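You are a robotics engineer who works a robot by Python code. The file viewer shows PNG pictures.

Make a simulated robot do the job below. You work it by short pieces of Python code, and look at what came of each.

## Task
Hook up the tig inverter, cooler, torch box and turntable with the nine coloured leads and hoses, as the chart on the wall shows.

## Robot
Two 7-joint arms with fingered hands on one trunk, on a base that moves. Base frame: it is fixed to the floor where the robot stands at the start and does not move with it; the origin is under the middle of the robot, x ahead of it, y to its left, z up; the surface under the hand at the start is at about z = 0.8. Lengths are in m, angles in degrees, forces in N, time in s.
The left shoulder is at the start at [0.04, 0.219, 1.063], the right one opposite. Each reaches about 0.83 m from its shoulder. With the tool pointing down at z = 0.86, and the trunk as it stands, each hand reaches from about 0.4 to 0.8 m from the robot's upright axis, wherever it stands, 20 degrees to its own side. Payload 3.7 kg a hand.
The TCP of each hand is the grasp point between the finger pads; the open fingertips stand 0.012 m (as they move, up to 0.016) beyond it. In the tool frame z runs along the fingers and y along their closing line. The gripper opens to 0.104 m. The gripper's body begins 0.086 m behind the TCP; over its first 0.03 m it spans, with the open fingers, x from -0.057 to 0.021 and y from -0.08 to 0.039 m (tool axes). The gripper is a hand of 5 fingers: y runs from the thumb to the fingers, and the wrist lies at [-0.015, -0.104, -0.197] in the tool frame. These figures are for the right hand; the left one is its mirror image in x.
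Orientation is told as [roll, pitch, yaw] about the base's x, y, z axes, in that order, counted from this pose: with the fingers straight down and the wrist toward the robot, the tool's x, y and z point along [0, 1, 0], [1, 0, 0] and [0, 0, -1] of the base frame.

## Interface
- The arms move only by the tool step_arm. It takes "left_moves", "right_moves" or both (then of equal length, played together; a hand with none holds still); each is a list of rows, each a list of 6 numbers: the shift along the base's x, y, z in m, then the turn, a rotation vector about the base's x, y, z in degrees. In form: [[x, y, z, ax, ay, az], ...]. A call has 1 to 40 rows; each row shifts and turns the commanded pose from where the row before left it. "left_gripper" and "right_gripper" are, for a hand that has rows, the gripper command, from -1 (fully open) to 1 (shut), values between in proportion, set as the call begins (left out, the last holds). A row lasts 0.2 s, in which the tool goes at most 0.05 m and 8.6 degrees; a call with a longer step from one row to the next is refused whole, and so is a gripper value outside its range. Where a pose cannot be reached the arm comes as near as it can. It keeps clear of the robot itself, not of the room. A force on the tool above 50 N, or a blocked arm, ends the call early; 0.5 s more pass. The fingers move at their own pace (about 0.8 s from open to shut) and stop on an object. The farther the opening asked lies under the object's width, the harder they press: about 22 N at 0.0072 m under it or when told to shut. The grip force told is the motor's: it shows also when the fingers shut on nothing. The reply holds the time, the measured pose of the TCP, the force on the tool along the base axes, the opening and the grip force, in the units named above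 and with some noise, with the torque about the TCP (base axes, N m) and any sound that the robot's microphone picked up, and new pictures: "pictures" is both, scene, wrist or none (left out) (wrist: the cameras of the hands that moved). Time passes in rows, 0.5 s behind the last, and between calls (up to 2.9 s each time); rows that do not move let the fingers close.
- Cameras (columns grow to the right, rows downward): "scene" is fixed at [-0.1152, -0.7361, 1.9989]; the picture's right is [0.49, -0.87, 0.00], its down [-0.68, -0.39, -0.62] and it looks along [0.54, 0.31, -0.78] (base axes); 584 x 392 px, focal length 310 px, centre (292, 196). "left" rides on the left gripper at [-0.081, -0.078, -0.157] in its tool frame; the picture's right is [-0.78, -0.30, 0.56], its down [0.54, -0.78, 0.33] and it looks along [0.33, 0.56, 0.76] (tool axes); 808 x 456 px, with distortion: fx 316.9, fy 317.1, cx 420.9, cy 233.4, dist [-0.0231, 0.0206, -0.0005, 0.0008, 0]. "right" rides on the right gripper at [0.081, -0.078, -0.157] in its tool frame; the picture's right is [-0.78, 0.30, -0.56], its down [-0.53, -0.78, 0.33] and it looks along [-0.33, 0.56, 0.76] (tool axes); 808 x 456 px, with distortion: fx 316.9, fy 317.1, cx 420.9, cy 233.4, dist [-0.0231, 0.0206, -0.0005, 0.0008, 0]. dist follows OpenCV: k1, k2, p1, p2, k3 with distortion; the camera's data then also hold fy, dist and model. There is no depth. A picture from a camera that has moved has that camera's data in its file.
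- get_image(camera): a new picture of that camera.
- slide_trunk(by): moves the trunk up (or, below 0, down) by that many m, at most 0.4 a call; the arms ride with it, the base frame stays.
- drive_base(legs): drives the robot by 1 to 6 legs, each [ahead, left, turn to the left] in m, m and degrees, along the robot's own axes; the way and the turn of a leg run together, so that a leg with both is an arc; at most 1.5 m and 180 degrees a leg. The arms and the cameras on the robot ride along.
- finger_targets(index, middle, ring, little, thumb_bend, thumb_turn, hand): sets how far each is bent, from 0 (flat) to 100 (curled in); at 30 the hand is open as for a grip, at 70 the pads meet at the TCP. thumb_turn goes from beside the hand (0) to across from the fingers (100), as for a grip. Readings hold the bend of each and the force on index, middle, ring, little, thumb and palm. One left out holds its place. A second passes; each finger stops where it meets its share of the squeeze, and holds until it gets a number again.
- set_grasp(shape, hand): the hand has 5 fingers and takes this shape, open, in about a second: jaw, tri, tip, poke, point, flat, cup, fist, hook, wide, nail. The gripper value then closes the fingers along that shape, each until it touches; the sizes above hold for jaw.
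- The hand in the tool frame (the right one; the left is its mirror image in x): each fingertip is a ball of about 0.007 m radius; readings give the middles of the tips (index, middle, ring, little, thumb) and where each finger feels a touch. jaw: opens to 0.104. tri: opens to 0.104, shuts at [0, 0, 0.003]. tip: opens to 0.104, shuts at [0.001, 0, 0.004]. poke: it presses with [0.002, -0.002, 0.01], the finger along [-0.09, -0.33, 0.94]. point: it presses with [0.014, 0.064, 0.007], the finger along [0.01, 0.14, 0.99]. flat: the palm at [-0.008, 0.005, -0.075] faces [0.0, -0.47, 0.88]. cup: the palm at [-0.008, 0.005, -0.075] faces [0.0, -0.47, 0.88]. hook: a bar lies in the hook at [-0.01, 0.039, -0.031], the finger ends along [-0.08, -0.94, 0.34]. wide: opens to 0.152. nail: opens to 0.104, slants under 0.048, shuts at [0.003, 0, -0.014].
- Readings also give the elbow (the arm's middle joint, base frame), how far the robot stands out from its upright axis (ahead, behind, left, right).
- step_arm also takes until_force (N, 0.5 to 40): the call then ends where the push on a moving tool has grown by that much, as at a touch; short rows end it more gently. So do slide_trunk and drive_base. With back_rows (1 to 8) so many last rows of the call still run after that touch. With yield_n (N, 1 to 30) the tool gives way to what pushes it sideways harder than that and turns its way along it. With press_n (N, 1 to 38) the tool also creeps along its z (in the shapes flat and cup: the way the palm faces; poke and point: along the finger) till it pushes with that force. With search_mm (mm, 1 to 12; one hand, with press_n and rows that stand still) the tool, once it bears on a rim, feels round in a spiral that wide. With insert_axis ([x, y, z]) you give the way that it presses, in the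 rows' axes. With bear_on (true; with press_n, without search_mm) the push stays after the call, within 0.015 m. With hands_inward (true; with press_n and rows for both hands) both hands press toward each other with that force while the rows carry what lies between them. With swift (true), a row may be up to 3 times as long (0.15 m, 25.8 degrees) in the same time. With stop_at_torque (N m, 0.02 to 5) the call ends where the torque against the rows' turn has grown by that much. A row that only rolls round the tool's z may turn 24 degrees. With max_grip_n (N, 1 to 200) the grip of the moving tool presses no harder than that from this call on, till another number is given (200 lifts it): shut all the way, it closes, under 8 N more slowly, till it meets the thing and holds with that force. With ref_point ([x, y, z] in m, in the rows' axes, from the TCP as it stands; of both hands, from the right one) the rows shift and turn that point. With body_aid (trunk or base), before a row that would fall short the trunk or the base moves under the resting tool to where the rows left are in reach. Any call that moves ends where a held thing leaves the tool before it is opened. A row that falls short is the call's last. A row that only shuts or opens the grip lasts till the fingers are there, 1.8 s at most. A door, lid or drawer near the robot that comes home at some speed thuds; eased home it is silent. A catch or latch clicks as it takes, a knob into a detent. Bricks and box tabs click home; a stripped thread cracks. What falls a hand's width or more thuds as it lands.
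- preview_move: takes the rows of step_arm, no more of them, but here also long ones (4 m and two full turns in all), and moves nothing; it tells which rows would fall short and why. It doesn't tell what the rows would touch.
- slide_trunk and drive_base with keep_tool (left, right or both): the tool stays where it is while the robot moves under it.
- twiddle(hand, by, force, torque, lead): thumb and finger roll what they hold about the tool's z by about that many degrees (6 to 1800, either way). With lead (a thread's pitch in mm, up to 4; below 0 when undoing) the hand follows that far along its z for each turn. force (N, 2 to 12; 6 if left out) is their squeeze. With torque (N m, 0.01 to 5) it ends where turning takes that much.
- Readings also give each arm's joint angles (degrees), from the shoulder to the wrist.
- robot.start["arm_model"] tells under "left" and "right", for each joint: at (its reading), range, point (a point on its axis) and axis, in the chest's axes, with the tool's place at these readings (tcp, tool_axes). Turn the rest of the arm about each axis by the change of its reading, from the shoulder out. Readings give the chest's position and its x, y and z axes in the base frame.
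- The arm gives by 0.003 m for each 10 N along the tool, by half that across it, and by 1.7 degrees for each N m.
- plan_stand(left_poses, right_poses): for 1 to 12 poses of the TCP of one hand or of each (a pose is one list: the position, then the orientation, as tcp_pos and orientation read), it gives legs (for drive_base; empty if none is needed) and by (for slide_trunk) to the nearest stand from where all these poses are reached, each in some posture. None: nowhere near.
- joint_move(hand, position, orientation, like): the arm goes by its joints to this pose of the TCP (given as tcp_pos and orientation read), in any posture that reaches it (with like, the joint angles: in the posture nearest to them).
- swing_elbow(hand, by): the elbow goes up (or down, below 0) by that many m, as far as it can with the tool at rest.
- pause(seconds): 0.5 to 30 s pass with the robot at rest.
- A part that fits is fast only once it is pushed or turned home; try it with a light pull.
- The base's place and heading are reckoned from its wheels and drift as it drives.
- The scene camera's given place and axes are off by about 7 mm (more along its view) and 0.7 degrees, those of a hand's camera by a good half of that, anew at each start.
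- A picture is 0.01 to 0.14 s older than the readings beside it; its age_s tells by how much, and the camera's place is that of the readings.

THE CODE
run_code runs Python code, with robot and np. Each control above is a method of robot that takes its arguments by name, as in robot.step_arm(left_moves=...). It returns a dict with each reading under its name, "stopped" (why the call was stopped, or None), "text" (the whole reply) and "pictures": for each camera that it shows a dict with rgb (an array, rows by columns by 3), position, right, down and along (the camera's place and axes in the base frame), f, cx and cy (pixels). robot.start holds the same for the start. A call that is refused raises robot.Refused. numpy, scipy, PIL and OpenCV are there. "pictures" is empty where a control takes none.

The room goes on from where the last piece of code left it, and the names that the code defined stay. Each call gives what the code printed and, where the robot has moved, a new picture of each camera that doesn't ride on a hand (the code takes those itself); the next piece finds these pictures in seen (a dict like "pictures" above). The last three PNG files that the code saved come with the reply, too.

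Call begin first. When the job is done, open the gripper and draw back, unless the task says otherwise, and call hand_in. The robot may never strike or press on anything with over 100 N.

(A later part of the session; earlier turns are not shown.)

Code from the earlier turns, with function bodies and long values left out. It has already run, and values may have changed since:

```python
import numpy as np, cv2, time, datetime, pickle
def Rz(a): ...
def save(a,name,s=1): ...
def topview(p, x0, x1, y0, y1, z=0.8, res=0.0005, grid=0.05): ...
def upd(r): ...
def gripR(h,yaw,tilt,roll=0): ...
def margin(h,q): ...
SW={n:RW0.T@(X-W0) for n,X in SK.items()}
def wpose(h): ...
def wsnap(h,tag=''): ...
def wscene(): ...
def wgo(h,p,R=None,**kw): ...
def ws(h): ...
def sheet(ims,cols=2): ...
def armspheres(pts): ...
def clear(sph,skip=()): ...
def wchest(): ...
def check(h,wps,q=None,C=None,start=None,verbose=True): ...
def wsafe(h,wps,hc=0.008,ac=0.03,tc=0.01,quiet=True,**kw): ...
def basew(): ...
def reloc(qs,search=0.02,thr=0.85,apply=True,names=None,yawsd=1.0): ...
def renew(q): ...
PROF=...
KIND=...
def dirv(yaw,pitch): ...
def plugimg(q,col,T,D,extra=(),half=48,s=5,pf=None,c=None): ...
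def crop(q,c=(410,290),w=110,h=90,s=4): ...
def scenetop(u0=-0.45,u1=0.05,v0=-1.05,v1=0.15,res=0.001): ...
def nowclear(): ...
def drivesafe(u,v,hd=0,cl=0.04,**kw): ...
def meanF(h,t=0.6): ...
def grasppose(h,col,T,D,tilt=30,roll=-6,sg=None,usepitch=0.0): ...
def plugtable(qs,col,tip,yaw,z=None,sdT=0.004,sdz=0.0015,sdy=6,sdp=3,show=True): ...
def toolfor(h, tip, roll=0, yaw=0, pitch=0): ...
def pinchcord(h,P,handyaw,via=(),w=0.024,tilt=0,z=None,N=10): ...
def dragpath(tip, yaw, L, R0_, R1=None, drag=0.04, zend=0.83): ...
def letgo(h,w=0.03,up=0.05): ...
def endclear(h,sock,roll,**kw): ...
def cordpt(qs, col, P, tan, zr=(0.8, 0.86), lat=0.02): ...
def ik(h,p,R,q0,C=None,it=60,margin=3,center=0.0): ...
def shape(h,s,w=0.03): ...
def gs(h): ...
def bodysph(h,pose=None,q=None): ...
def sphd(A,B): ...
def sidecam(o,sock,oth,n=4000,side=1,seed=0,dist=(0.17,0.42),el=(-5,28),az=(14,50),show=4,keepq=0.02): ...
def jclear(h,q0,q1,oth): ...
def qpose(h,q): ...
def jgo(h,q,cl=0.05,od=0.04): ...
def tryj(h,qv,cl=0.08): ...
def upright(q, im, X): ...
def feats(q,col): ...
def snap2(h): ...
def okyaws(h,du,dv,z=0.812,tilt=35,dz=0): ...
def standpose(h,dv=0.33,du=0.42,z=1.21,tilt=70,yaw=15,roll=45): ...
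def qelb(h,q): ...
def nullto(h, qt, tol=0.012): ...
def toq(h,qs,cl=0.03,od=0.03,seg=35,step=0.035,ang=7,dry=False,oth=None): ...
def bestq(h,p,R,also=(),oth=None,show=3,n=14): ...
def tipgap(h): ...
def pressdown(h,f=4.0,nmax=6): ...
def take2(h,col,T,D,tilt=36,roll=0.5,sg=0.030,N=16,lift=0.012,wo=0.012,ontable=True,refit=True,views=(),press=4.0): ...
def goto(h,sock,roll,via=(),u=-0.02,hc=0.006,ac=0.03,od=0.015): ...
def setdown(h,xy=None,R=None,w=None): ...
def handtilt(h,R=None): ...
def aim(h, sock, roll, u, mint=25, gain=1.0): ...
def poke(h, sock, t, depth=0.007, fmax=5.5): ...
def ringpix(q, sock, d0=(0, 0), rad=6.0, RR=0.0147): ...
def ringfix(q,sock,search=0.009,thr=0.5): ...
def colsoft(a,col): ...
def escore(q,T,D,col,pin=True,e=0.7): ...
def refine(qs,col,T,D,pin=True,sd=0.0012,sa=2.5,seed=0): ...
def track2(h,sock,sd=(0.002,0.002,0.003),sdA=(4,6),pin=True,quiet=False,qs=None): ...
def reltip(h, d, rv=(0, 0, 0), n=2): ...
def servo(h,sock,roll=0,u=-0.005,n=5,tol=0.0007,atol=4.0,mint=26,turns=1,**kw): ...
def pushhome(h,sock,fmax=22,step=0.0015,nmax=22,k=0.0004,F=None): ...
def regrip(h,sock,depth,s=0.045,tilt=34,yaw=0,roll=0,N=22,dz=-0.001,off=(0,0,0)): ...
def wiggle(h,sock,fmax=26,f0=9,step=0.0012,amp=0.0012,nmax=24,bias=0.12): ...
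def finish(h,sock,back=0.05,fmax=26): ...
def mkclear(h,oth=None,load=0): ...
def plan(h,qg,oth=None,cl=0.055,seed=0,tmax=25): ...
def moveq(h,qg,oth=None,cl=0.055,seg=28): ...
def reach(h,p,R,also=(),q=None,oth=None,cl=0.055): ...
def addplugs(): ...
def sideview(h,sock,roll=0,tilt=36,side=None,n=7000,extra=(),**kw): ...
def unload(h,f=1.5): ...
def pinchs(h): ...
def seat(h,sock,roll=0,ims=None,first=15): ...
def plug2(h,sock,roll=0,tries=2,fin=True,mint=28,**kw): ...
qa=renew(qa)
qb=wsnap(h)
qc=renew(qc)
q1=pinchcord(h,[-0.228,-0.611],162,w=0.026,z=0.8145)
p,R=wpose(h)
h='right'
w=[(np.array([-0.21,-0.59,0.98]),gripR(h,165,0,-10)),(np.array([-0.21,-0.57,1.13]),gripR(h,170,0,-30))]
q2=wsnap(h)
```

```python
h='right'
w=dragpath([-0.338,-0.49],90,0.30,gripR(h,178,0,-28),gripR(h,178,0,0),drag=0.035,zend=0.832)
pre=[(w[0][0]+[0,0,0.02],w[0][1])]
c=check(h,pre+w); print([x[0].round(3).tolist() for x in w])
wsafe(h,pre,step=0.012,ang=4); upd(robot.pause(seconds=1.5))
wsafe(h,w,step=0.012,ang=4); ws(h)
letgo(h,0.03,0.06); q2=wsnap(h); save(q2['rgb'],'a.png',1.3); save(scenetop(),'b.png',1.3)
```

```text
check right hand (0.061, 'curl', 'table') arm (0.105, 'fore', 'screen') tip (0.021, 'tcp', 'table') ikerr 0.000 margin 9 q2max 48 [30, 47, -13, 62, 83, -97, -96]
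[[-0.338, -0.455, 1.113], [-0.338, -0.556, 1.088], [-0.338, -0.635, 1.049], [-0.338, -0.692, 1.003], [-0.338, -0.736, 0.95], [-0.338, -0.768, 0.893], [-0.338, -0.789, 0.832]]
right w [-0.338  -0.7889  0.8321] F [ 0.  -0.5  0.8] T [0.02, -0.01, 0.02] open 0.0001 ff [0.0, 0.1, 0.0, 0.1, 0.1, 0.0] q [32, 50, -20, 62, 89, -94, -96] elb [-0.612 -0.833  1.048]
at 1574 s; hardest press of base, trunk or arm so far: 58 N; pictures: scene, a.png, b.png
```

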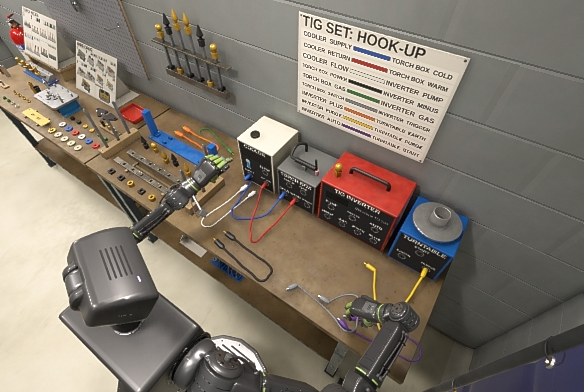

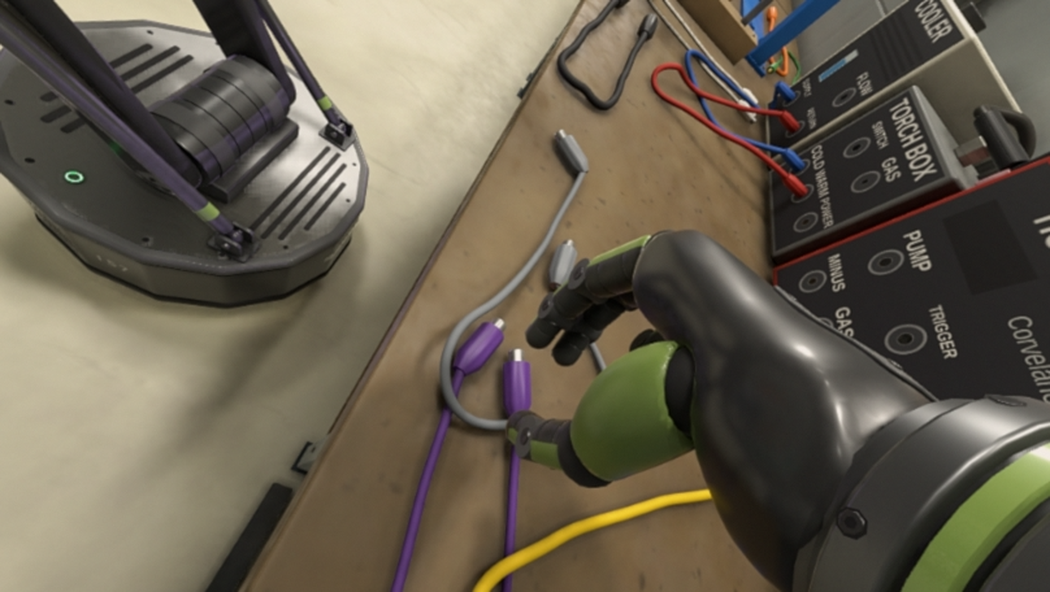

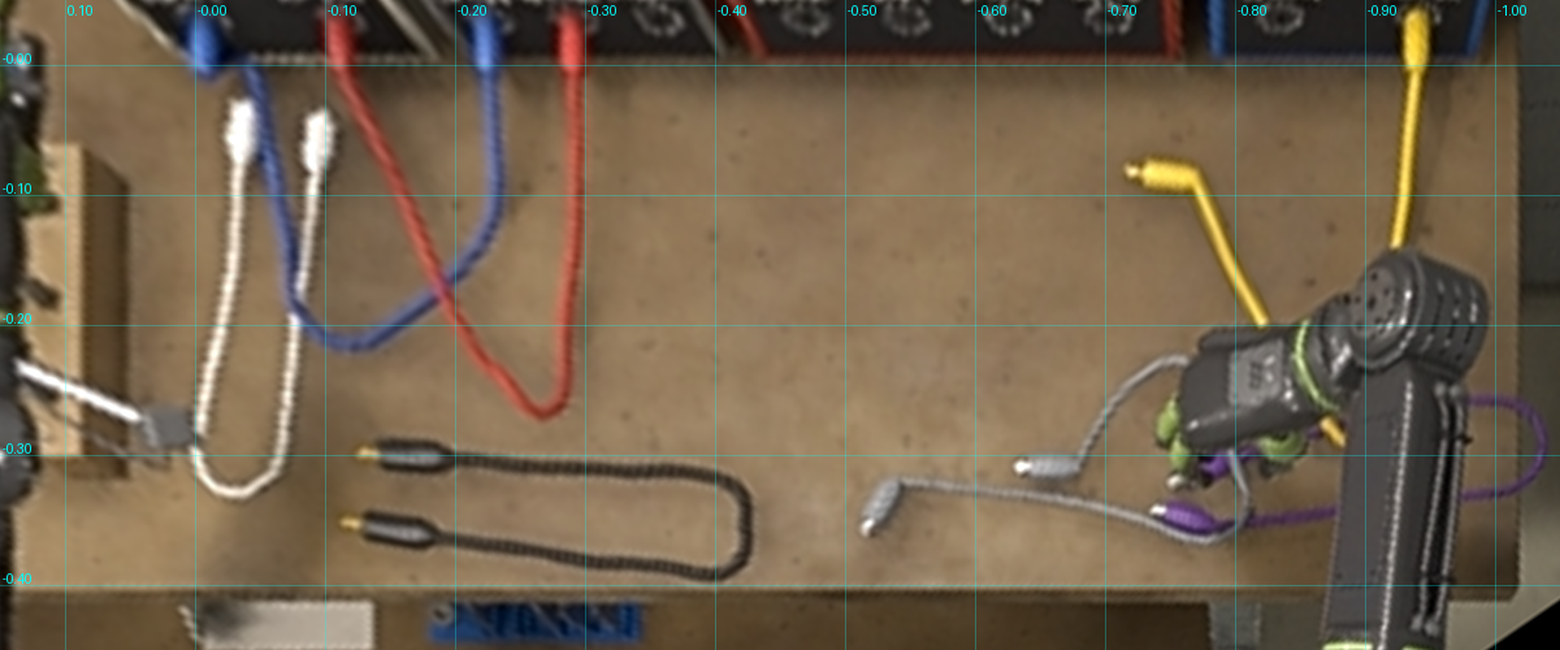

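```python
src='''
def hoverplug(h,col,tip,yaw,sock=None,tilt=41,sg=0.035,roll=0.5,sdT=0.007,sdy=10,iroll=0,z=None,extra=(),sdz=0.0005,sdp=2):
    pf=PROF[KIND[col]]; T0=np.array([tip[0],tip[1],z or 0.8+pf[2]]); D0=dirv(yaw,0); shape(h,'tip',2*pf[2]+0.012)
    G,R=grasppose(h,col,T0,D0,tilt,roll,sg); also=[(G,R)]+list(extra)
    if sock: also+=[((G+SW[sock])/2+[-0.03,0,0.03],gripR(h,yaw/2,tilt,iroll/2)),(SW[sock]+[-0.05,0,0.003],gripR(h,0,tilt,iroll)),(SW[sock]+[-0.015,0,0.003],gripR(h,0,29,iroll))]
    side=-R[:,1]*[1,1,0]*0.012
    reach(h,G+[0,0,0.09],R,also=also); wsafe(h,[(G+[0,0,0.04]+side,R)],step=0.02); q=wsnap(h)
    x=reloc([q]); q=renew(q)
    T,D=plugtable([q],col,tip,yaw,z=z,sdT=sdT,sdy=sdy,sdz=sdz,sdp=sdp)
    save(sheet([q['rgb'],plugimg(q,col,T,D,half=56,s=4)],2),'a.png'); return T,D,q
'''
open('lib16.py','a').write(src); exec(src)
QLC=[22,12,-28,112,0,-15,10]; print(qpose('left',QLC)[0],qelb('left',QLC))
pr,Rr=wpose('right'); wsafe('right',[(pr+[0.02,0.03,0.05],gripR('right',140,10))],step=0.03)
moveq('left',QLC)
drivesafe(-0.70,-0.30,0); print(nowclear())
T,D,q=hoverplug('right','yellow',[-0.084,-0.706],87,'IPURGE')
```

```text
[-0.2184 -0.3651  1.1221] [-0.6089 -0.1     0.9307]
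   way [[22, 12, -28, 112, 0, -15, 10]]
left w [-0.2193 -0.3625  1.122 ] F [-0.1  1.  -1. ] T [0.03, -0.04, -0.03] open 0.0264 ff [0.1, 0.1, 0.1, 0.1, 0.0, 0.0] q [23, 15, -30, 113, -9, -15, 21] elb [-0.606 -0.089  0.937]
drive clearance (0.118, 'left upper', 'table')
base [-0.696 -0.302  0.191]
{'left': ((0.119, 'upper', 'table'), (0.177, 'curl', 'cooler')), 'right': ((0.206, 'upper', 'screen'), (0.163, 'knuck', 'inv'))}
Traceback (most recent call last):
  File "code185", line 17, in <module>
    T,D,q=hoverplug('right','yellow',[-0.084,-0.706],87,'IPURGE')
          ~~~~~~~~~^^^^^^^^^^^^^^^^^^^^^^^^^^^^^^^^^^^^^^^^^^^^^^
RuntimeError: no posture
at 1584 s; hardest press of base, trunk or arm so far: 58 N; pictures: scene
```

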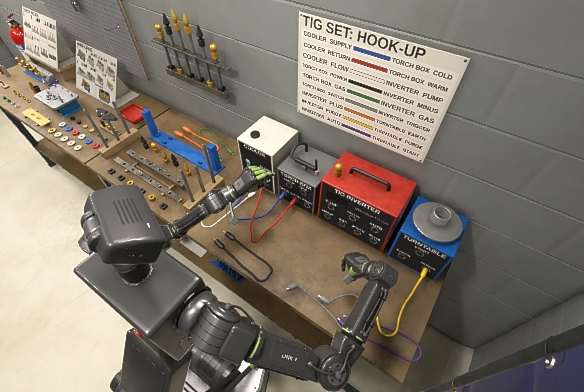

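```python
src='''
def bestbase(h,poses,us=(-0.68,-0.74,-0.80),vs=None,dzs=(0,),show=5,hds=(0,)):
    c,Rc=wchest(); u0,v0,h0=basew(); sg=1 if h=='left' else -1; vm=np.mean([p[1] for p,R in poses]); out=[]
    vs=vm-sg*np.arange(0.05,0.55,0.05) if vs is None else vs
    seeds=[np.array([25,a,b,80,cc,e,d],float) for a,b,cc,e,d in[(10,-10,0,-40,60),(30,-35,20,-50,40),(50,-20,80,-40,0),(25,-10,-40,-70,110),(40,-60,40,-60,-30)]]
    for u in us:
      for v in vs:
       for dz in dzs:
        for hd in hds:
            if v<-0.66: continue
            C=(np.array([u+c[0]-u0,v+c[1]-v0,c[2]+dz]),Rz(hd-h0)@Rc); best=None; tr=[('t',np.array([u+0.02,v+dv,z]),0.13) for dv in(-0.05,0.05) for z in np.arange(0.7,c[2]+dz+0.15,0.08)]
            for q in seeds:
                m=99; ca=9; dt=9; q1=None
                for k,(p,R) in enumerate(poses):
                    q,e,pts=ik(h,p,R,q,C,center=0.5 if k==0 else 0,it=40,margin=1); q1=q if k==0 else q1
                    if e>0.002 or q[1]>78: m=-1; break
                    m=min(m,margin(h,q),q[3]-15); sp=armspheres(pts); ca=min(ca,clear(sp)[0]); dt=min(dt,sphd(sp[4:],tr))
                if m<0: continue
                sc=min(m,28)+250*min(ca,0.09)+200*min(dt,0.04)-8*np.hypot(u-u0,v-v0)
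                if best is None or sc>best[0]: best=(sc,u,v,dz,hd,m,ca,dt,np.round(q1).astype(int).tolist())
            if best: out.append(best)
    out.sort(key=lambda o:-o[0])
    for o in out[:show]: print('   %.1f base %.2f %.2f dz %.2f hd %d margin %.0f arm %.3f trunk %.3f'%o[:8],o[8])
    return out
def plugposes(h,col,tip,yaw,sock,tilt=41,sg=0.035,iroll=0):
    pf=PROF[KIND[col]]; G,R=grasppose(h,col,np.array([tip[0],tip[1],0.8+pf[2]]),dirv(yaw,0),tilt,0,sg)
    return [(G+[0,0,0.06],R),(G,R),((G+SW[sock])/2+[-0.03,0,0.03],gripR(h,yaw/2,tilt,iroll/2)),(SW[sock]+[-0.05,0,0.003],gripR(h,0,tilt,iroll)),(SW[sock]+[-0.015,0,0.003],gripR(h,0,29,iroll))]
'''
open('lib16.py','a').write(src); exec(src)
o=bestbase('right',plugposes('right','yellow',[-0.084,-0.706],87,'IPURGE'),us=(-0.67,-0.72),show=8)
```

```text
50.7 base -0.67 -0.38 dz 0.00 hd 0 margin 24 arm 0.083 trunk 0.031 [37, 47, -28, 57, 99, -52, -8]
   40.4 base -0.67 -0.43 dz 0.00 hd 0 margin 18 arm 0.082 trunk 0.015 [35, 47, -32, 67, 95, -46, 2]
   38.5 base -0.72 -0.43 dz 0.00 hd 0 margin 12 arm 0.083 trunk 0.035 [46, 38, -32, 48, 93, -51, -7]
   36.6 base -0.67 -0.33 dz 0.00 hd 0 margin 8 arm 0.083 trunk 0.049 [42, 46, -25, 43, 101, -60, -19]
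   26.9 base -0.67 -0.48 dz 0.00 hd 0 margin 12 arm 0.064 trunk 0.002 [36, 46, -38, 74, 88, -41, 13]
   7.6 base -0.67 -0.53 dz 0.00 hd 0 margin 5 arm 0.026 trunk -0.011 [36, 44, -41, 79, 78, -39, 25]
   0.0 base -0.67 -0.58 dz 0.00 hd 0 margin 1 arm 0.021 trunk -0.020 [31, 33, -29, 82, 62, -47, 30]
at 1584 s; hardest press of base, trunk or arm so far: 58 N; pictures: none, as the robot has not moved
```

```python
drivesafe(-0.672,-0.38,0)
T,D,q=hoverplug('right','yellow',[-0.084,-0.706],87,'IPURGE')
```

```text
drive clearance (0.103, 'left upper', 'table')
base [-0.676 -0.382  0.191]
   q [41, 52, -36, 61, 104, -51, -4] margin 27 arm 0.082 other 0.102 trunk 0.050
   way [[41, 52, -36, 61, 104, -51, -4]]
right w [-0.0849 -0.7436  0.9015] F [ 0.  -0.7  0.2] T [0.03, -0.02, -0.02] open 0.0276 ff [0.1, 0.0, 0.0, 0.0, 0.0, 0.0] q [41, 52, -34, 61, 102, -52, -3] elb [-0.485 -0.841  1.067]
reloc n=9 rms 0.10 px  du 1.1 dv 1.4 mm yaw -0.08 dz -0.1 ['AUTO', 'IGAS', 'IPURGE', 'MINUS', 'PLUS', 'POWER', 'PUMP', 'START', 'TRIGGER']
yellow tip [-0.0831 -0.7053  0.8084] yaw 82.6 pitch 0.5 score 1.05
at 1592 s; hardest press of base, trunk or arm so far: 58 N; pictures: scene, a.png
```

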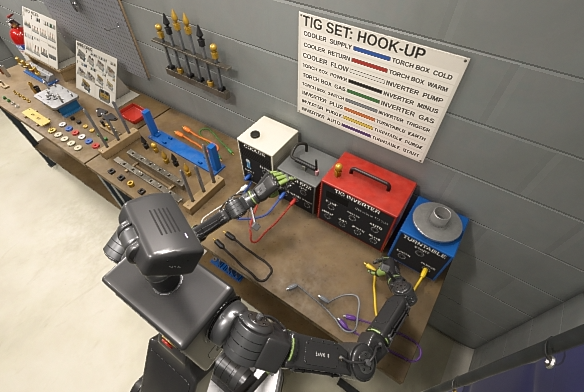

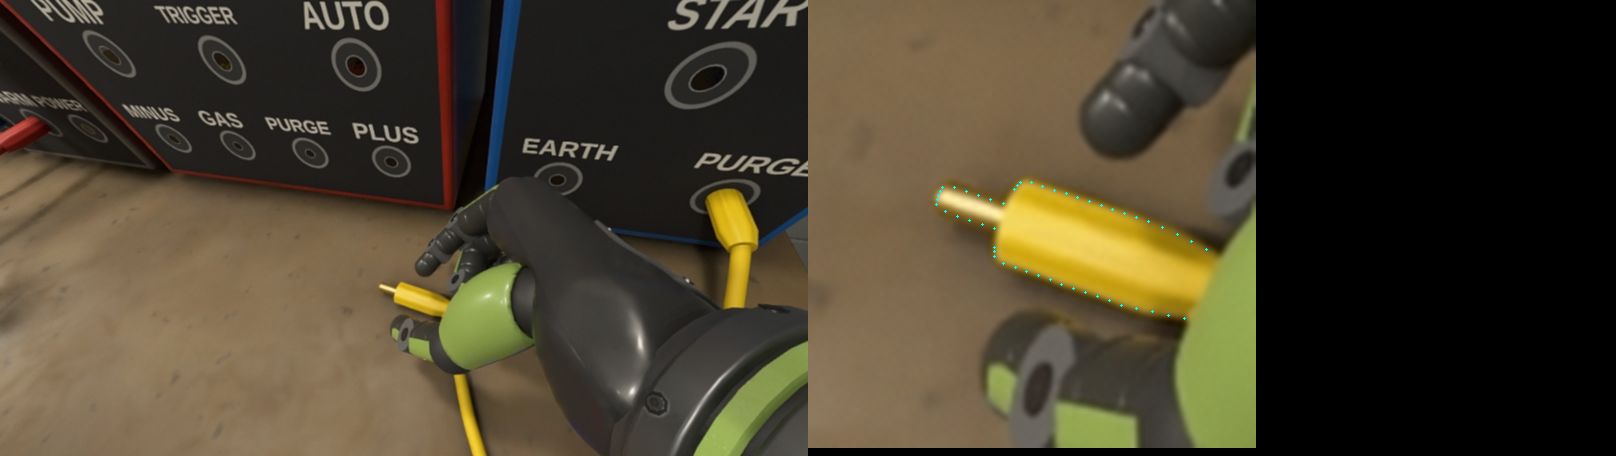

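```python
h='right'
ok,ims=take2(h,'yellow',T,D,tilt=41,sg=0.034,N=22,refit=False); print(ok); save(sheet(ims,3),'b.png')
if ok:
    via=[toolfor(h,[-0.08,-0.69,0.85],yaw=70),toolfor(h,[-0.05,-0.62,0.862],yaw=30),toolfor(h,[-0.025,-0.60,0.862],yaw=5),toolfor(h,SW['IPURGE']+[-0.02,0,0])]
    wsafe(h,via,step=0.012,ang=5,quiet=False); gs(h)
    sideview(h,'IPURGE',tilt=38,az=(14,34))
    t=track2(h,'IPURGE',sd=(0.003,0.003,0.004),sdA=(6,12)); save(t['im'],'a.png'); print(endclear(h,'IPURGE',0))
```

```text
centring -1.0 mm, s 32.9, fit 1.17
STOPPED: stopped in row 9 (right hand): the force on the tool changed by as much as was asked; the commanded pose now lies on the row's line, as far along as the tool got
touch True tips low [0.8025 0.8368 0.8032]
STOPPED: stopped in row 3 (right hand): the held thing left the tool; the commanded pose is now the measured one
   pressed 4.7 N [2.2, 0.0, 0.0, 0.0, 2.6, 0.0] [0.8016 0.8022]
  open 0.0097 motor 22.2 ff [23.0, 0.1, 0.1, 0.0, 23.6, 0.1] tips [[1.1, 12.0, 4.1], [0.6, -12.5, 2.4]] touch [(0, [0.0, -5.1, -0.5]), (4, [0.5, 3.1, 1.8])]
   gap 24.6 mm F [-0.38, -0.55, 4.69]
  open 0.0098 motor 9.6 ff [9.4, 0.0, 0.0, 0.0, 9.3, 0.1] tips [[1.6, 10.5, 3.4], [-1.3, -14.4, 2.6]] touch [(0, [-0.2, -4.0, 0.9]), (4, [2.3, 5.5, 0.4])]
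inhand [ 0.028  -0.0074  0.0216] tilt 36.0 skew -8.9 moved mm [ 4.3 -5.5 -4.6] score 0.89 gaps [12.8 45.  12.4] s [34.4 76.4 33.4] | world tip [-0.0905 -0.707   0.8236] yaw 91.1 pitch 5.5
True
check right hand (0.03, 'knuck', 'table') arm (0.112, 'upper', 'table') tip (0.018, 'tcp', 'table') ikerr 0.000 margin 17 q2max 56 [40, 10, -37, 71, -20, -97, 135]
  open 0.0097 motor 9.6 ff [9.3, 0.0, 0.0, 0.0, 9.3, 0.1] tips [[1.6, 10.5, 3.4], [2.1, -13.9, 2.5]] touch [(0, [0.4, -3.2, 0.6]), (4, [0.1, 4.7, 0.7])]
   side -31.0 d 0.34 el 4 az 17 [474. 287.] cl 0.030 0.103 tcp [-0.08 -0.49  0.88] [53, 13, -78, 64, -74, 21, -21]
   side -34.0 d 0.37 el 5 az 15 [612. 329.] cl 0.035 0.116 tcp [-0.15 -0.46  0.89] [53, 19, -70, 65, -60, 56, -30]
   side -34.9 d 0.36 el 12 az 15 [527. 344.] cl 0.034 0.111 tcp [-0.11 -0.46  0.87] [60, 18, -82, 71, -89, 36, -10]
no way found (ends 0.085 0.030)
   way [[38, 27, -41, 106, -32, -15, -5], [48, 44, -55, 95, -56, 47, -33], [50, 34, -69, 82, -64, 58, -29], [53, 19, -70, 65, -60, 56, -30]]
left w [-0.1501 -0.4573  0.8935] F [ 0.5  0.4 -0.6] T [-0.02, -0.01, 0.0] open 0.0264 ff [0.1, 0.0, 0.0, 0.0, 0.1, 0.1] q [53, 19, -68, 65, -61, 56, -29] elb [-0.39  -0.075  1.033]
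  off mm [-20.9  -1.5  -4.1] yaw -4.4 pitch -4.0 fit 0.90 0.49 moved 6.5 rings 1.00 1.00 (0.6 0.9 mm) tilt 40/35
(0.028, 'thumb', 'inv')
at 1621 s; hardest press of base, trunk or arm so far: 58 N; pictures: scene, b.png, a.png
```

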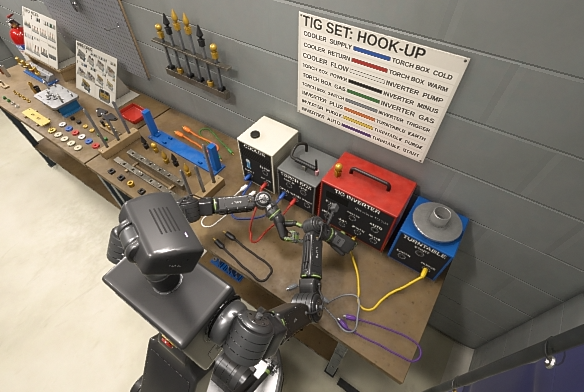

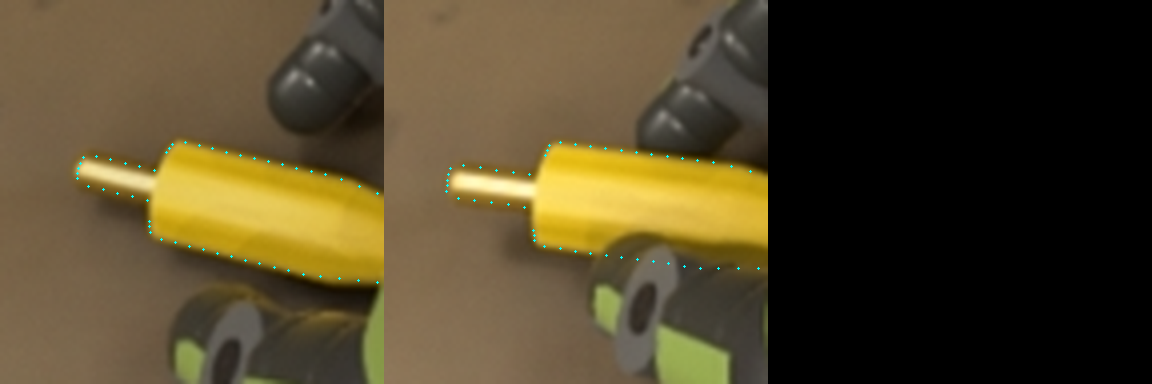

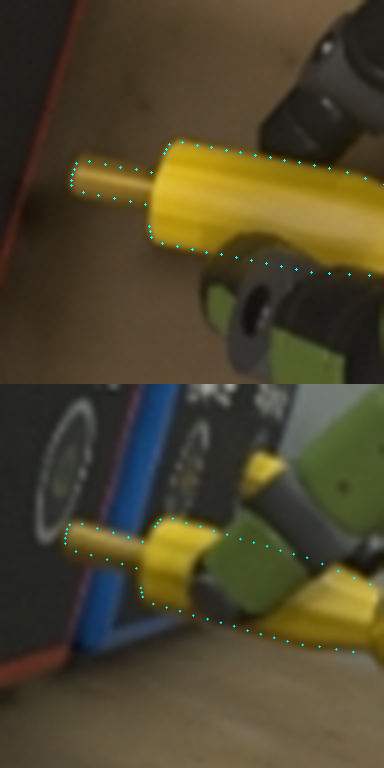

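```python
ok=plug2('right','IPURGE',0,mint=30); print(ok)
```

```text
off mm [-20.7  -1.4  -4.1] yaw -4.2 pitch -4.0 fit 0.93 0.50 moved 0.2 rings 1.00 1.00 (0.7 0.9 mm) tilt 40/35
  off mm [-6.   0.5 -0.8] yaw 0.8 pitch 0.4 fit 0.97 0.55 moved 0.9 rings 0.95 1.00 (0.3 0.9 mm) tilt 40/40
  off mm [-5.9 -0.8 -0.2] yaw 1.2 pitch 0.3 fit 0.97 0.55 moved 0.4 rings 0.95 1.00 (0.6 0.9 mm) tilt 40/40
  off mm [-4.7 -0.3  0.5] yaw 1.6 pitch 0.6 fit 0.96 0.55 moved 1.5 rings 0.99 0.95 (0.7 0.9 mm) tilt 39/40
  off mm [8.5 0.9 1.6] yaw 2.9 pitch 1.4 fit 1.03 0.51 moved 0.9 rings 0.83 0.87 (0.6 0.8 mm) tilt 38/40
   poke [(-2.6, 0.1), (-0.8, -0.3), (-0.5, -0.5), (2.1, -0.8), (3.7, -1.8), (5.7, -2.8), (6.2, -3.3), (6.6, -3.3), (8.4, -3.9)] lever 0.0
push 9.7:[-5, 1, 0] 10.1:[-6, 0, 0] 11.1:[-7, 0, 0] 11.3:[-8, 1, 1] 11.7:[-9, 1, 0] 14.2:[-9, 0, 0] 14.1:[-9, 0, 0]heard: snap lat mm [1.4 0.6]
pull (u mm, N) [(15.0, -4.4), (14.8, -2.7), (14.6, -0.9), (14.7, 1.4), (12.9, 4.9)]
DONE 6 IPURGE
True
at 1649 s; hardest press of base, trunk or arm so far: 58 N; pictures: scene, a.png
```

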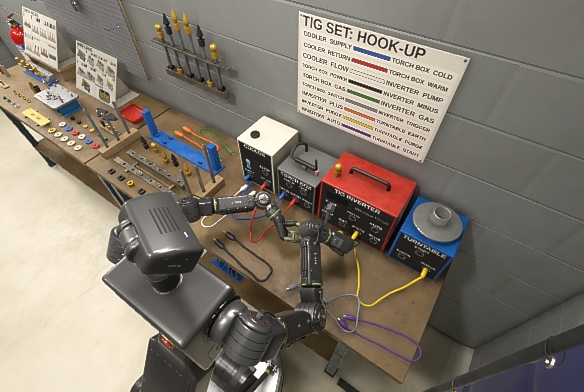

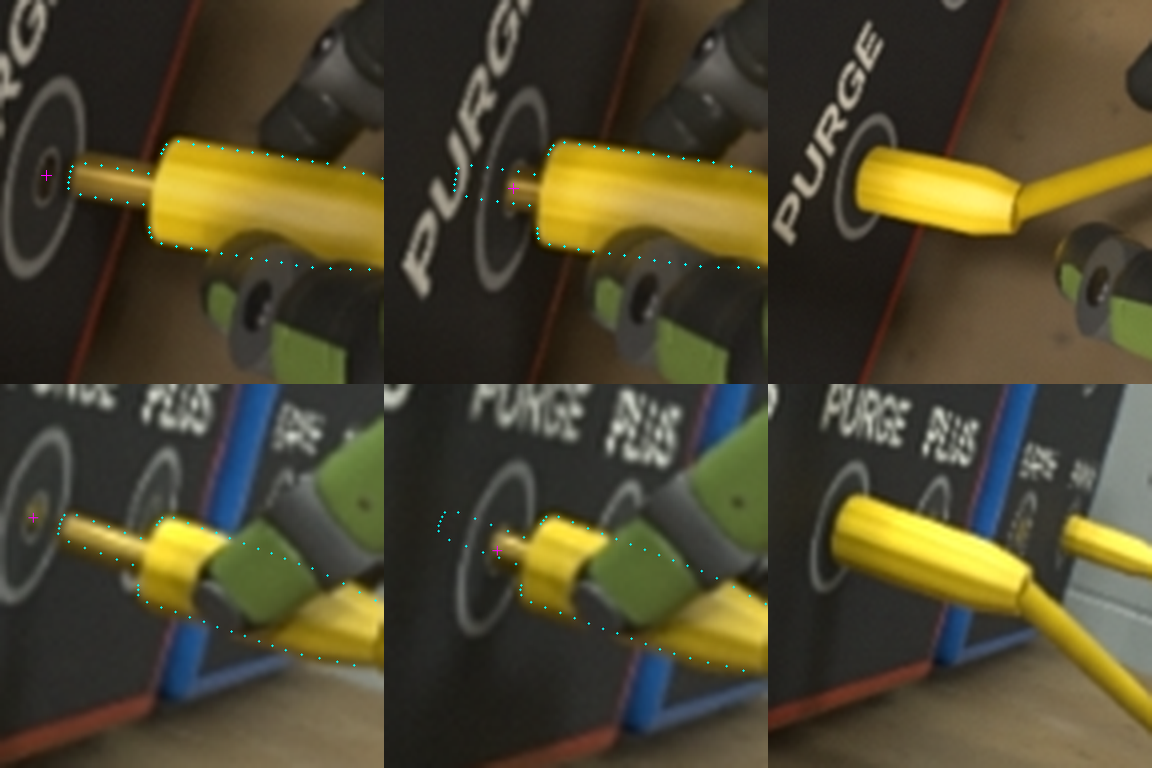

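```python
pr,Rr=wpose('right'); wsafe('right',[(pr+[-0.05,-0.05,0.06],Rr)],step=0.025)
pl,Rl=wpose('left'); wsafe('left',[(pl+[0,0.04,0.06],Rl)],step=0.025)
QLC=[20,20,-15,115,0,-10,10]; print(qpose('left',QLC)[0],qelb('left',QLC)); moveq('left',QLC)
drivesafe(-0.80,-0.25,0); print(nowclear())
h='right'; shape(h,'tri',0.028)
G=np.array([-0.35,-0.44,0.89]); reach(h,G,gripR(h,150,5),also=[(G-[0,0,0.07],gripR(h,180,0))]); qa=wsnap(h)
wsafe(h,[(np.array([-0.33,-0.45,0.89]),gripR(h,100,15))],step=0.03,ang=6); qb=wsnap(h); reloc([qa,qb]); qa=renew(qa); qb=renew(qb)
save(sheet([topview(qq,-0.43,-0.22,-0.56,-0.25,z=0.806,res=0.0005) for qq in(qa,qb)],2),'a.png')
```

```text
[-0.0957 -0.2382  1.1698] [-0.5162 -0.0565  0.9398]
   way [[38, 23, -37, 95, -20, 24, -9], [20, 20, -15, 115, 0, -10, 10]]
left w [-0.0959 -0.2388  1.171 ] F [-1.2  0.8 -0.9] T [0.01, -0.01, -0.01] open 0.0264 ff [0.0, 0.1, 0.0, 0.0, 0.1, 0.0] q [20, 21, -16, 115, -5, -10, 16] elb [-0.515 -0.053  0.941]
drive clearance (0.111, 'left wrist', 'rod3')
base [-0.799 -0.244 -0.127]
{'left': ((0.12, 'fore', 'rod3'), (0.111, 'wrist', 'rod3')), 'right': ((0.189, 'upper', 'table'), (0.165, 'knuck', 'table'))}
   q [33, 49, -36, 102, 78, -70, -27] margin 40 arm 0.163 other 0.339 trunk 0.139
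   way [[33, 49, -36, 102, 78, -70, -27]]
right w [-0.3515 -0.4405  0.8898] F [-0.   0.7  0.4] T [0.01, 0.01, -0.01] open 0.0279 ff [0.0, 0.0, 0.0, 0.0, 0.0, 0.0] q [32, 48, -34, 103, 77, -70, -26] elb [-0.628 -0.689  1.035]
reloc n=9 rms 0.17 px  du -1.0 dv 0.7 mm yaw 0.06 dz -0.0 ['AUTO', 'IGAS', 'MINUS', 'PLUS', 'POWER', 'PUMP', 'SWITCH', 'TGAS', 'TRIGGER']
at 1674 s; hardest press of base, trunk or arm so far: 58 N; pictures: scene, a.png
```

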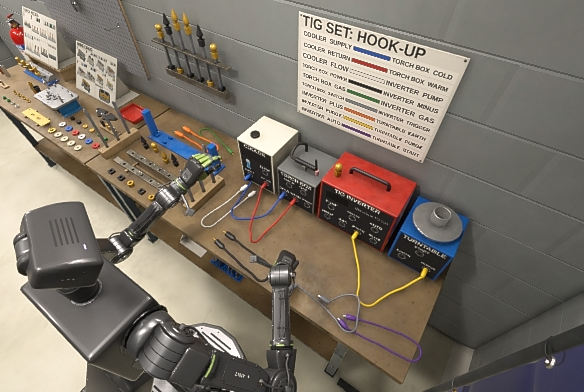

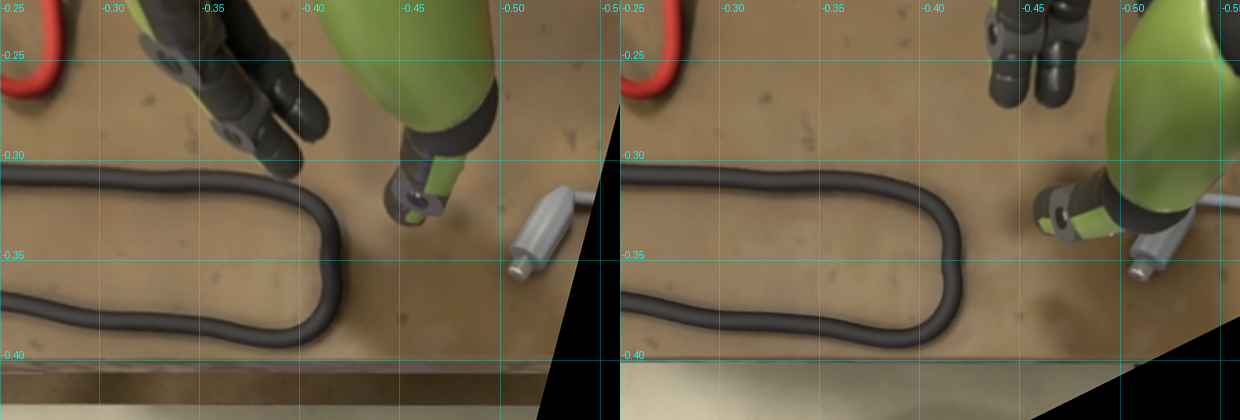

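```python
h='right'
q1=pinchcord(h,[-0.351,-0.4165],180,via=[(np.array([-0.35,-0.43,0.88]),gripR(h,140,5))],w=0.026,N=14); gs(h)
p,R=wpose(h); wgo(h,p+[0,0.005,0.05],R,step=0.008); gs(h); q2=wsnap(h); print(meanF(h))
save(sheet([crop(q1,s=3),crop(q2,s=3)],2),'a.png')
```

```text
check right hand (0.083, 'curl', 'table') arm (0.19, 'fore', 'table') tip (0.043, 'tcp', 'table') ikerr 0.000 margin 32 q2max 48 [38, 41, -42, 91, 85, -77, -60]
STOPPED: stopped in row 11 (right hand): the force on the tool changed by as much as was asked; the commanded pose now lies on the row's line, as far along as the tool got
touch True tips low [0.8012 0.8014 0.8028]
right w [-0.3507 -0.4152  0.815 ] F [1.4 2.  4.5] T [-0.01, 0.07, -0.05] open 0.0001 ff [0.1, 0.0, 0.0, 0.0, 0.0, 0.1] q [35, 39, -43, 88, 83, -74, -64] elb [-0.599 -0.653  1.017]
  open 0.0001 motor 14.1 ff [0.1, 0.0, 0.0, 0.0, 0.0, 0.1] tips [[9.2, 4.1, 4.9], [0.6, -14.8, 5.7]] touch [(4, [3.5, -10.2, 6.0])]
  open 0.0001 motor 13.7 ff [0.0, 0.1, 0.0, 0.1, 0.0, 0.1] tips [[9.2, 4.1, 4.9], [0.6, -14.8, 5.7]] touch [(4, [3.5, -10.2, 6.0])]
[-0.1233  0.2129 -0.25  ]
at 1686 s; hardest press of base, trunk or arm so far: 58 N; pictures: scene, a.png
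```

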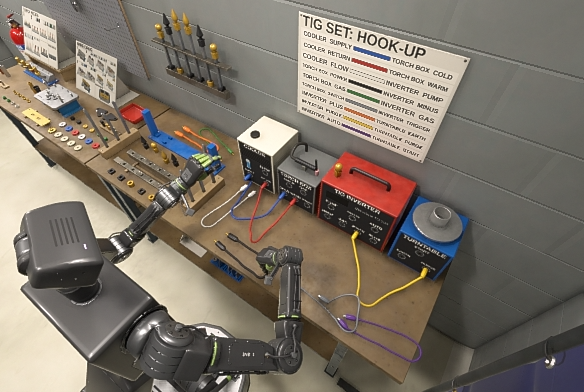

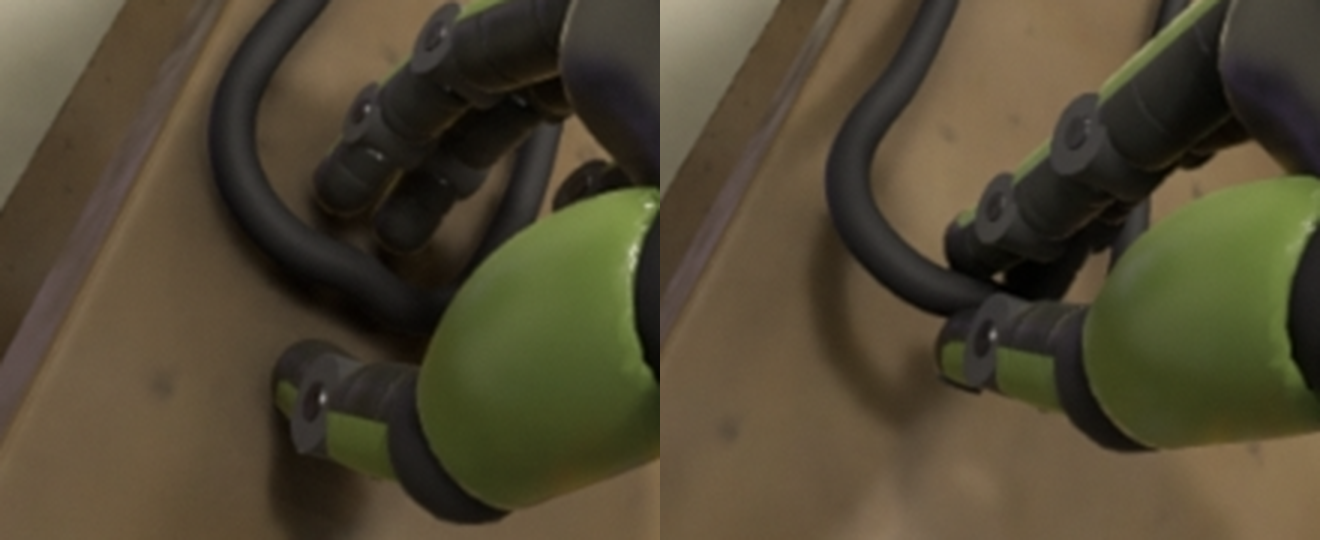

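```python
h='right'
w=[(np.array([-0.345,-0.385,0.95]),gripR(h,180,0,-8)),(np.array([-0.335,-0.32,1.06]),gripR(h,178,0,-20)),(np.array([-0.33,-0.30,1.14]),gripR(h,175,0,-30)),(np.array([-0.30,-0.34,1.19]),gripR(h,160,0,-33))]
print(sphd(bodysph(h,w[2]),bodysph('left')))
wsafe(h,w,step=0.012,ang=4,quiet=False); print(meanF(h,1.0))
wl=dragpath([-0.062,-0.425],0,0.315,gripR(h,90,0,-35),gripR(h,90,0,0),drag=0.03,zend=0.83)
pre=[(np.array([-0.17,-0.42,1.18]),gripR(h,115,0,-35)),(wl[0][0]+[0,0,0.02],wl[0][1])]
c=check(h,pre+wl)
wsafe(h,pre,step=0.01,ang=3); upd(robot.pause(seconds=2.0)); ws(h)
save(crop(wscene(),c=(300,220),w=100,h=75,s=5),'b.png'); save(wsnap('left')['rgb'],'a.png')
```

```text
0.1370488688079043
check right hand (0.109, 'curl', 'table') arm (0.206, 'fore', 'table') tip (0.069, 'tcp', 'table') ikerr 0.000 margin 33 q2max 41 [58, 37, -24, 101, 97, -71, -22]
[ 0.2123 -0.3577 -1.39  ]
check right hand (0.059, 'curl', 'table') arm (0.187, 'fore', 'table') tip (0.019, 'tcp', 'table') ikerr 0.000 margin 16 q2max 40 [15, 39, -39, 121, 13, -79, 50]
right w [-0.0305 -0.4256  1.1489] F [ 0.3  0.3 -1.5] T [0.04, -0.01, 0.02] open 0.0001 ff [0.1, 0.0, 0.1, 0.0, 0.0, 0.0] q [68, 18, -35, 68, 14, -56, 29] elb [-0.469 -0.547  1.111]
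at 1706 s; hardest press of base, trunk or arm so far: 58 N; pictures: scene, b.png, a.png
```

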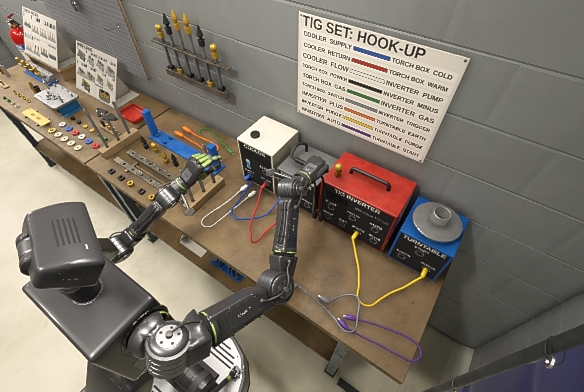

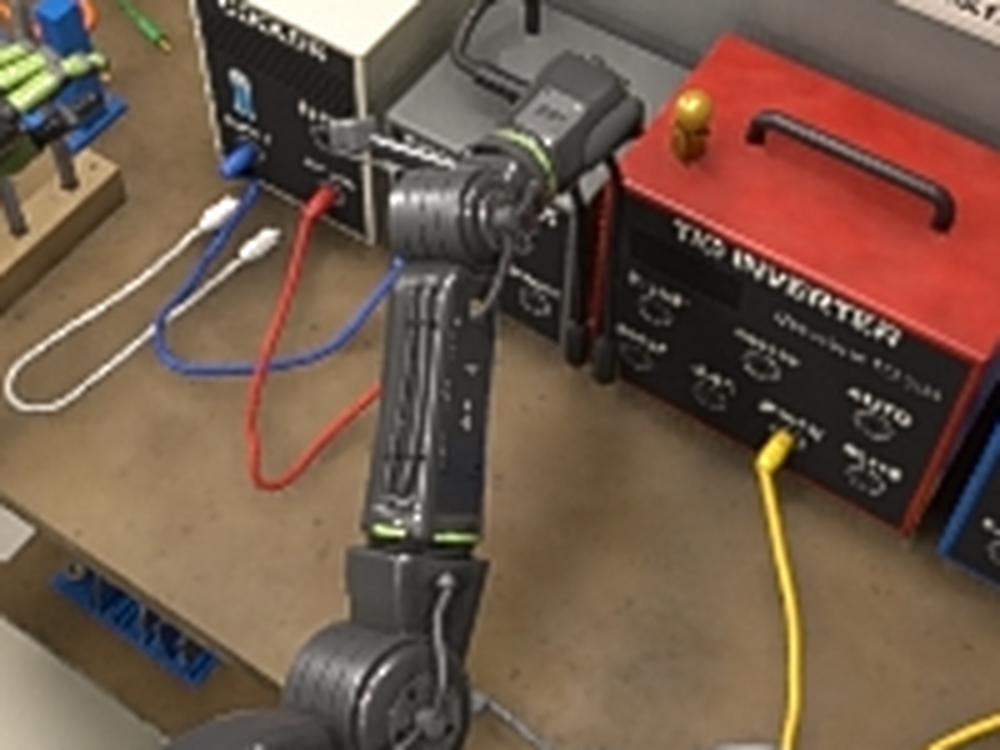

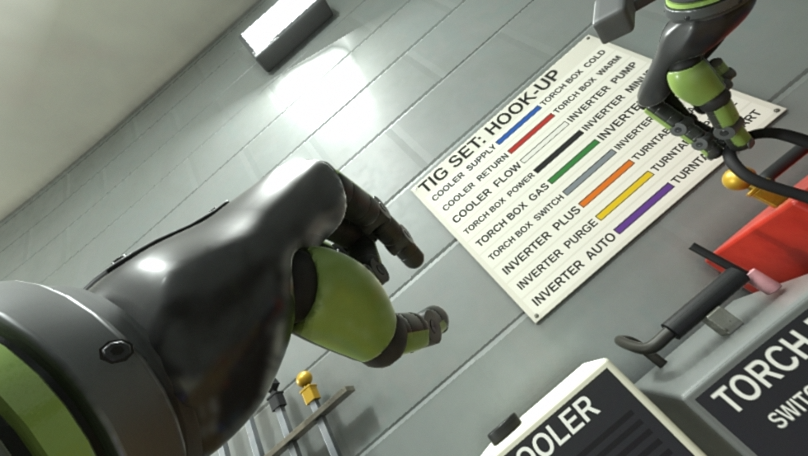

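```python
h='right'
wsafe(h,wl,step=0.012,ang=4); letgo(h,0.03,0.06)
wsafe(h,[(np.array([-0.15,-0.50,0.90]),gripR(h,60,20))],step=0.03,ang=6,quiet=False); qa=wsnap(h); reloc([qa]); qa=renew(qa)
save(topview(qa,-0.30,0.0,-0.56,-0.28,z=0.811,res=0.0004),'a.png'); save(scenetop(),'b.png',1.2)
```

```text
check right hand (0.117, 'curl', 'table') arm (0.183, 'fore', 'table') tip (0.078, 'tcp', 'table') ikerr 0.000 margin 19 q2max 39 [41, 26, -25, 79, 21, -70, 55]
reloc n=10 rms 0.08 px  du -0.6 dv 0.4 mm yaw -0.13 dz -0.3 ['AUTO', 'EARTH', 'IGAS', 'MINUS', 'PLUS', 'POWER', 'PUMP', 'START', 'TGAS', 'TRIGGER']
at 1725 s; hardest press of base, trunk or arm so far: 58 N; pictures: scene, a.png, b.png
```

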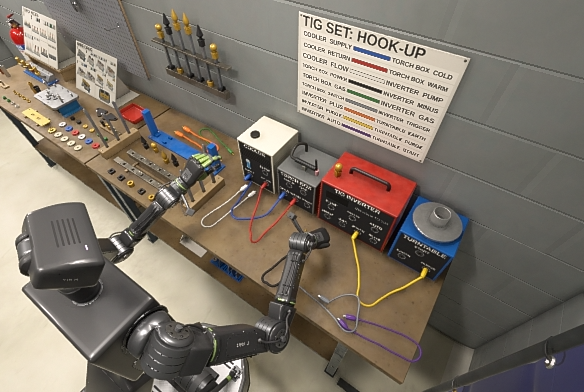

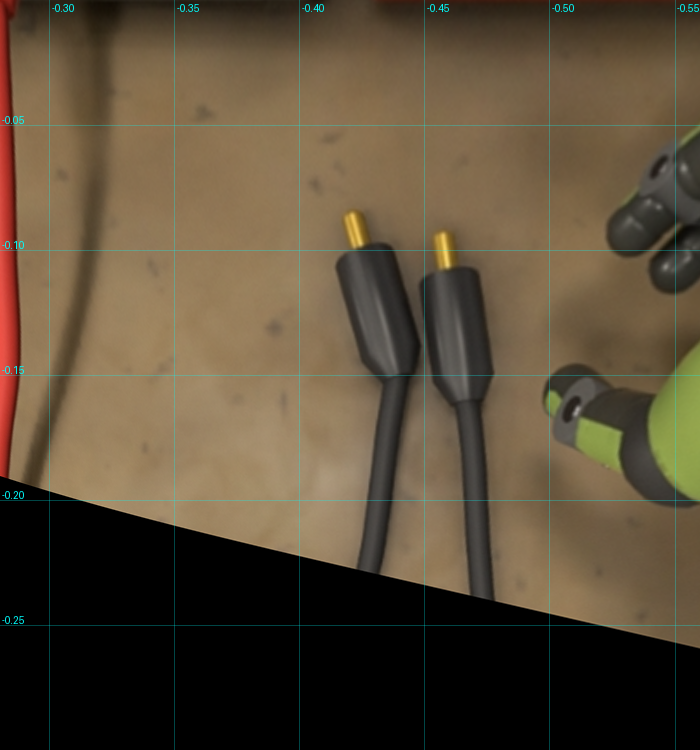

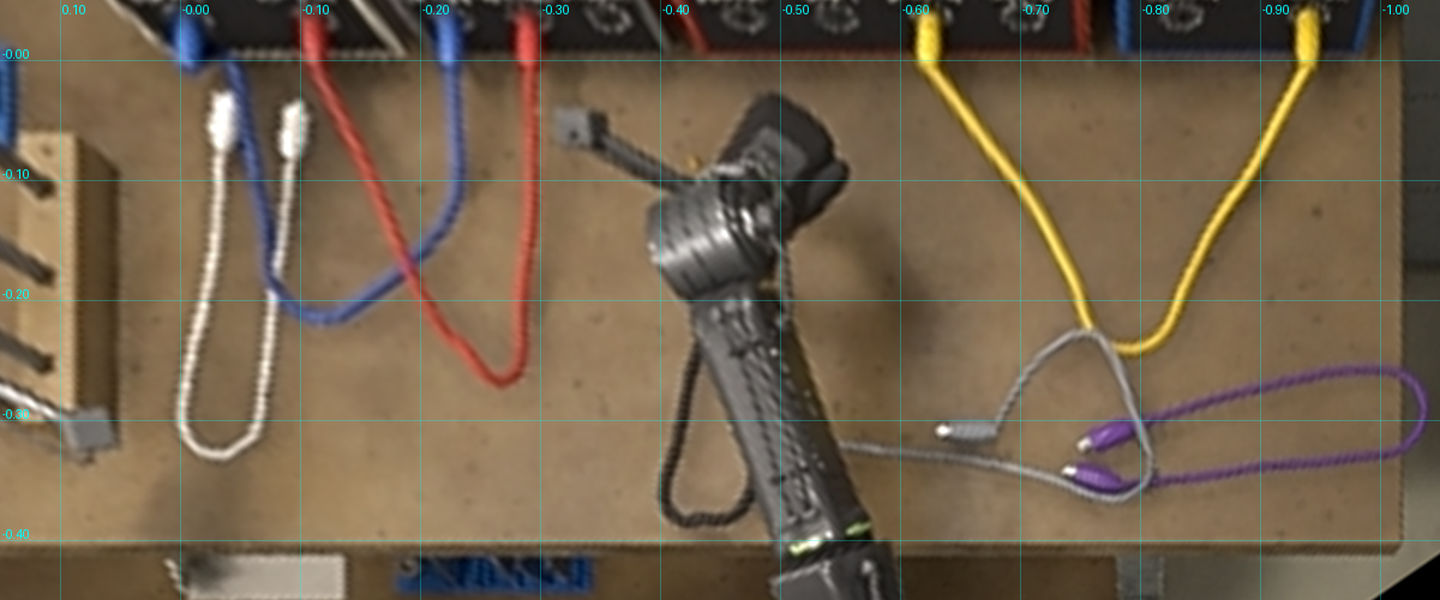

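```python
TA,DA=plugtable([qa],'black',[-0.085,-0.421],17,sdz=0.0005,sdp=1.5); TB,DB=plugtable([qa],'black',[-0.093,-0.457],6,sdz=0.0005,sdp=1.5)
save(sheet([plugimg(qa,'black',T,D,half=56,s=4) for T,D in((TA,DA),(TB,DB))],2),'b.png')
QLT=[22,-2,-18,118,0,0,0]; print(qpose('left',QLT)[0],qelb('left',QLT))
pr,Rr=wpose('right'); wsafe('right',[(np.array([-0.23,-0.52,0.90]),gripR('right',30,28))],step=0.03)
moveq('left',QLT); drivesafe(-0.70,-0.17,0); print(nowclear(),sphd(bodysph('left'),bodysph('right')))
oth=[]
for sk in ('POWER',):
    for du,tl in((-0.06,42),(-0.02,36),(-0.03,28)): oth+=bodysph('right',(SW[sk]+[du,0,0.003],gripR('right',0,tl)),[40,10,-37,71,-20,-97,135])
cs=sidecam('left','POWER',oth,n=9000,el=(-5,35),az=(12,36),show=5)
print(bestbase('right',plugposes('right','black',[-0.03,-0.375],15,'POWER',sg=0.045),us=(-0.70,),vs=(-0.1,-0.17),show=0)[:2])
```

```text
black tip [-0.0881 -0.4206  0.8118] yaw 16.5 pitch 0.4 score 0.71
black tip [-0.0955 -0.4565  0.8118] yaw 8.6 pitch 0.4 score 0.72
[-0.2752 -0.1978  1.276 ] [-0.6201 -0.0438  0.924 ]
   way [[22, -2, -18, 118, 0, 0, 0]]
left w [-0.2763 -0.1976  1.2744] F [-0.3 -1.2  0.7] T [0.01, -0.03, 0.03] open 0.0264 ff [0.0, 0.0, 0.0, 0.1, 0.1, 0.0] q [22, -2, -18, 118, -11, 0, 11] elb [-0.625 -0.04   0.923]
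drive clearance (0.082, 'right tcp', 'table')
base [-0.697 -0.174  0.139]
{'left': ((0.083, 'fore', 'rod3'), (0.088, 'wrist', 'rod3')), 'right': ((0.13, 'upper', 'table'), (0.114, 'curl', 'table'))} 0.19157781024720294
   side -38.9 d 0.37 el 22 az 31 [711. 258.] cl 0.030 0.070 tcp [-0.21 -0.21  0.86] [20, 5, -27, 98, 33, -80, 126]
   side -41.5 d 0.40 el 20 az 26 [595. 295.] cl 0.039 0.048 tcp [-0.17 -0.18  0.88] [18, 4, -20, 96, 35, -71, 128]
[(np.float64(45.20204665339602), -0.7, -0.1, 0, 0, 20.72891622811832, 0.082, 0.022819593914575775, [23, 8, -8, 88, -23, -69, 97]), (np.float64(36.945240584893675), -0.7, -0.17, 0, 0, 14.609696802903214, 0.082, 0.009364844722311916, [25, 3, -15, 87, -30, -74, 103])]
at 1730 s; hardest press of base, trunk or arm so far: 58 N; pictures: scene, b.png
```

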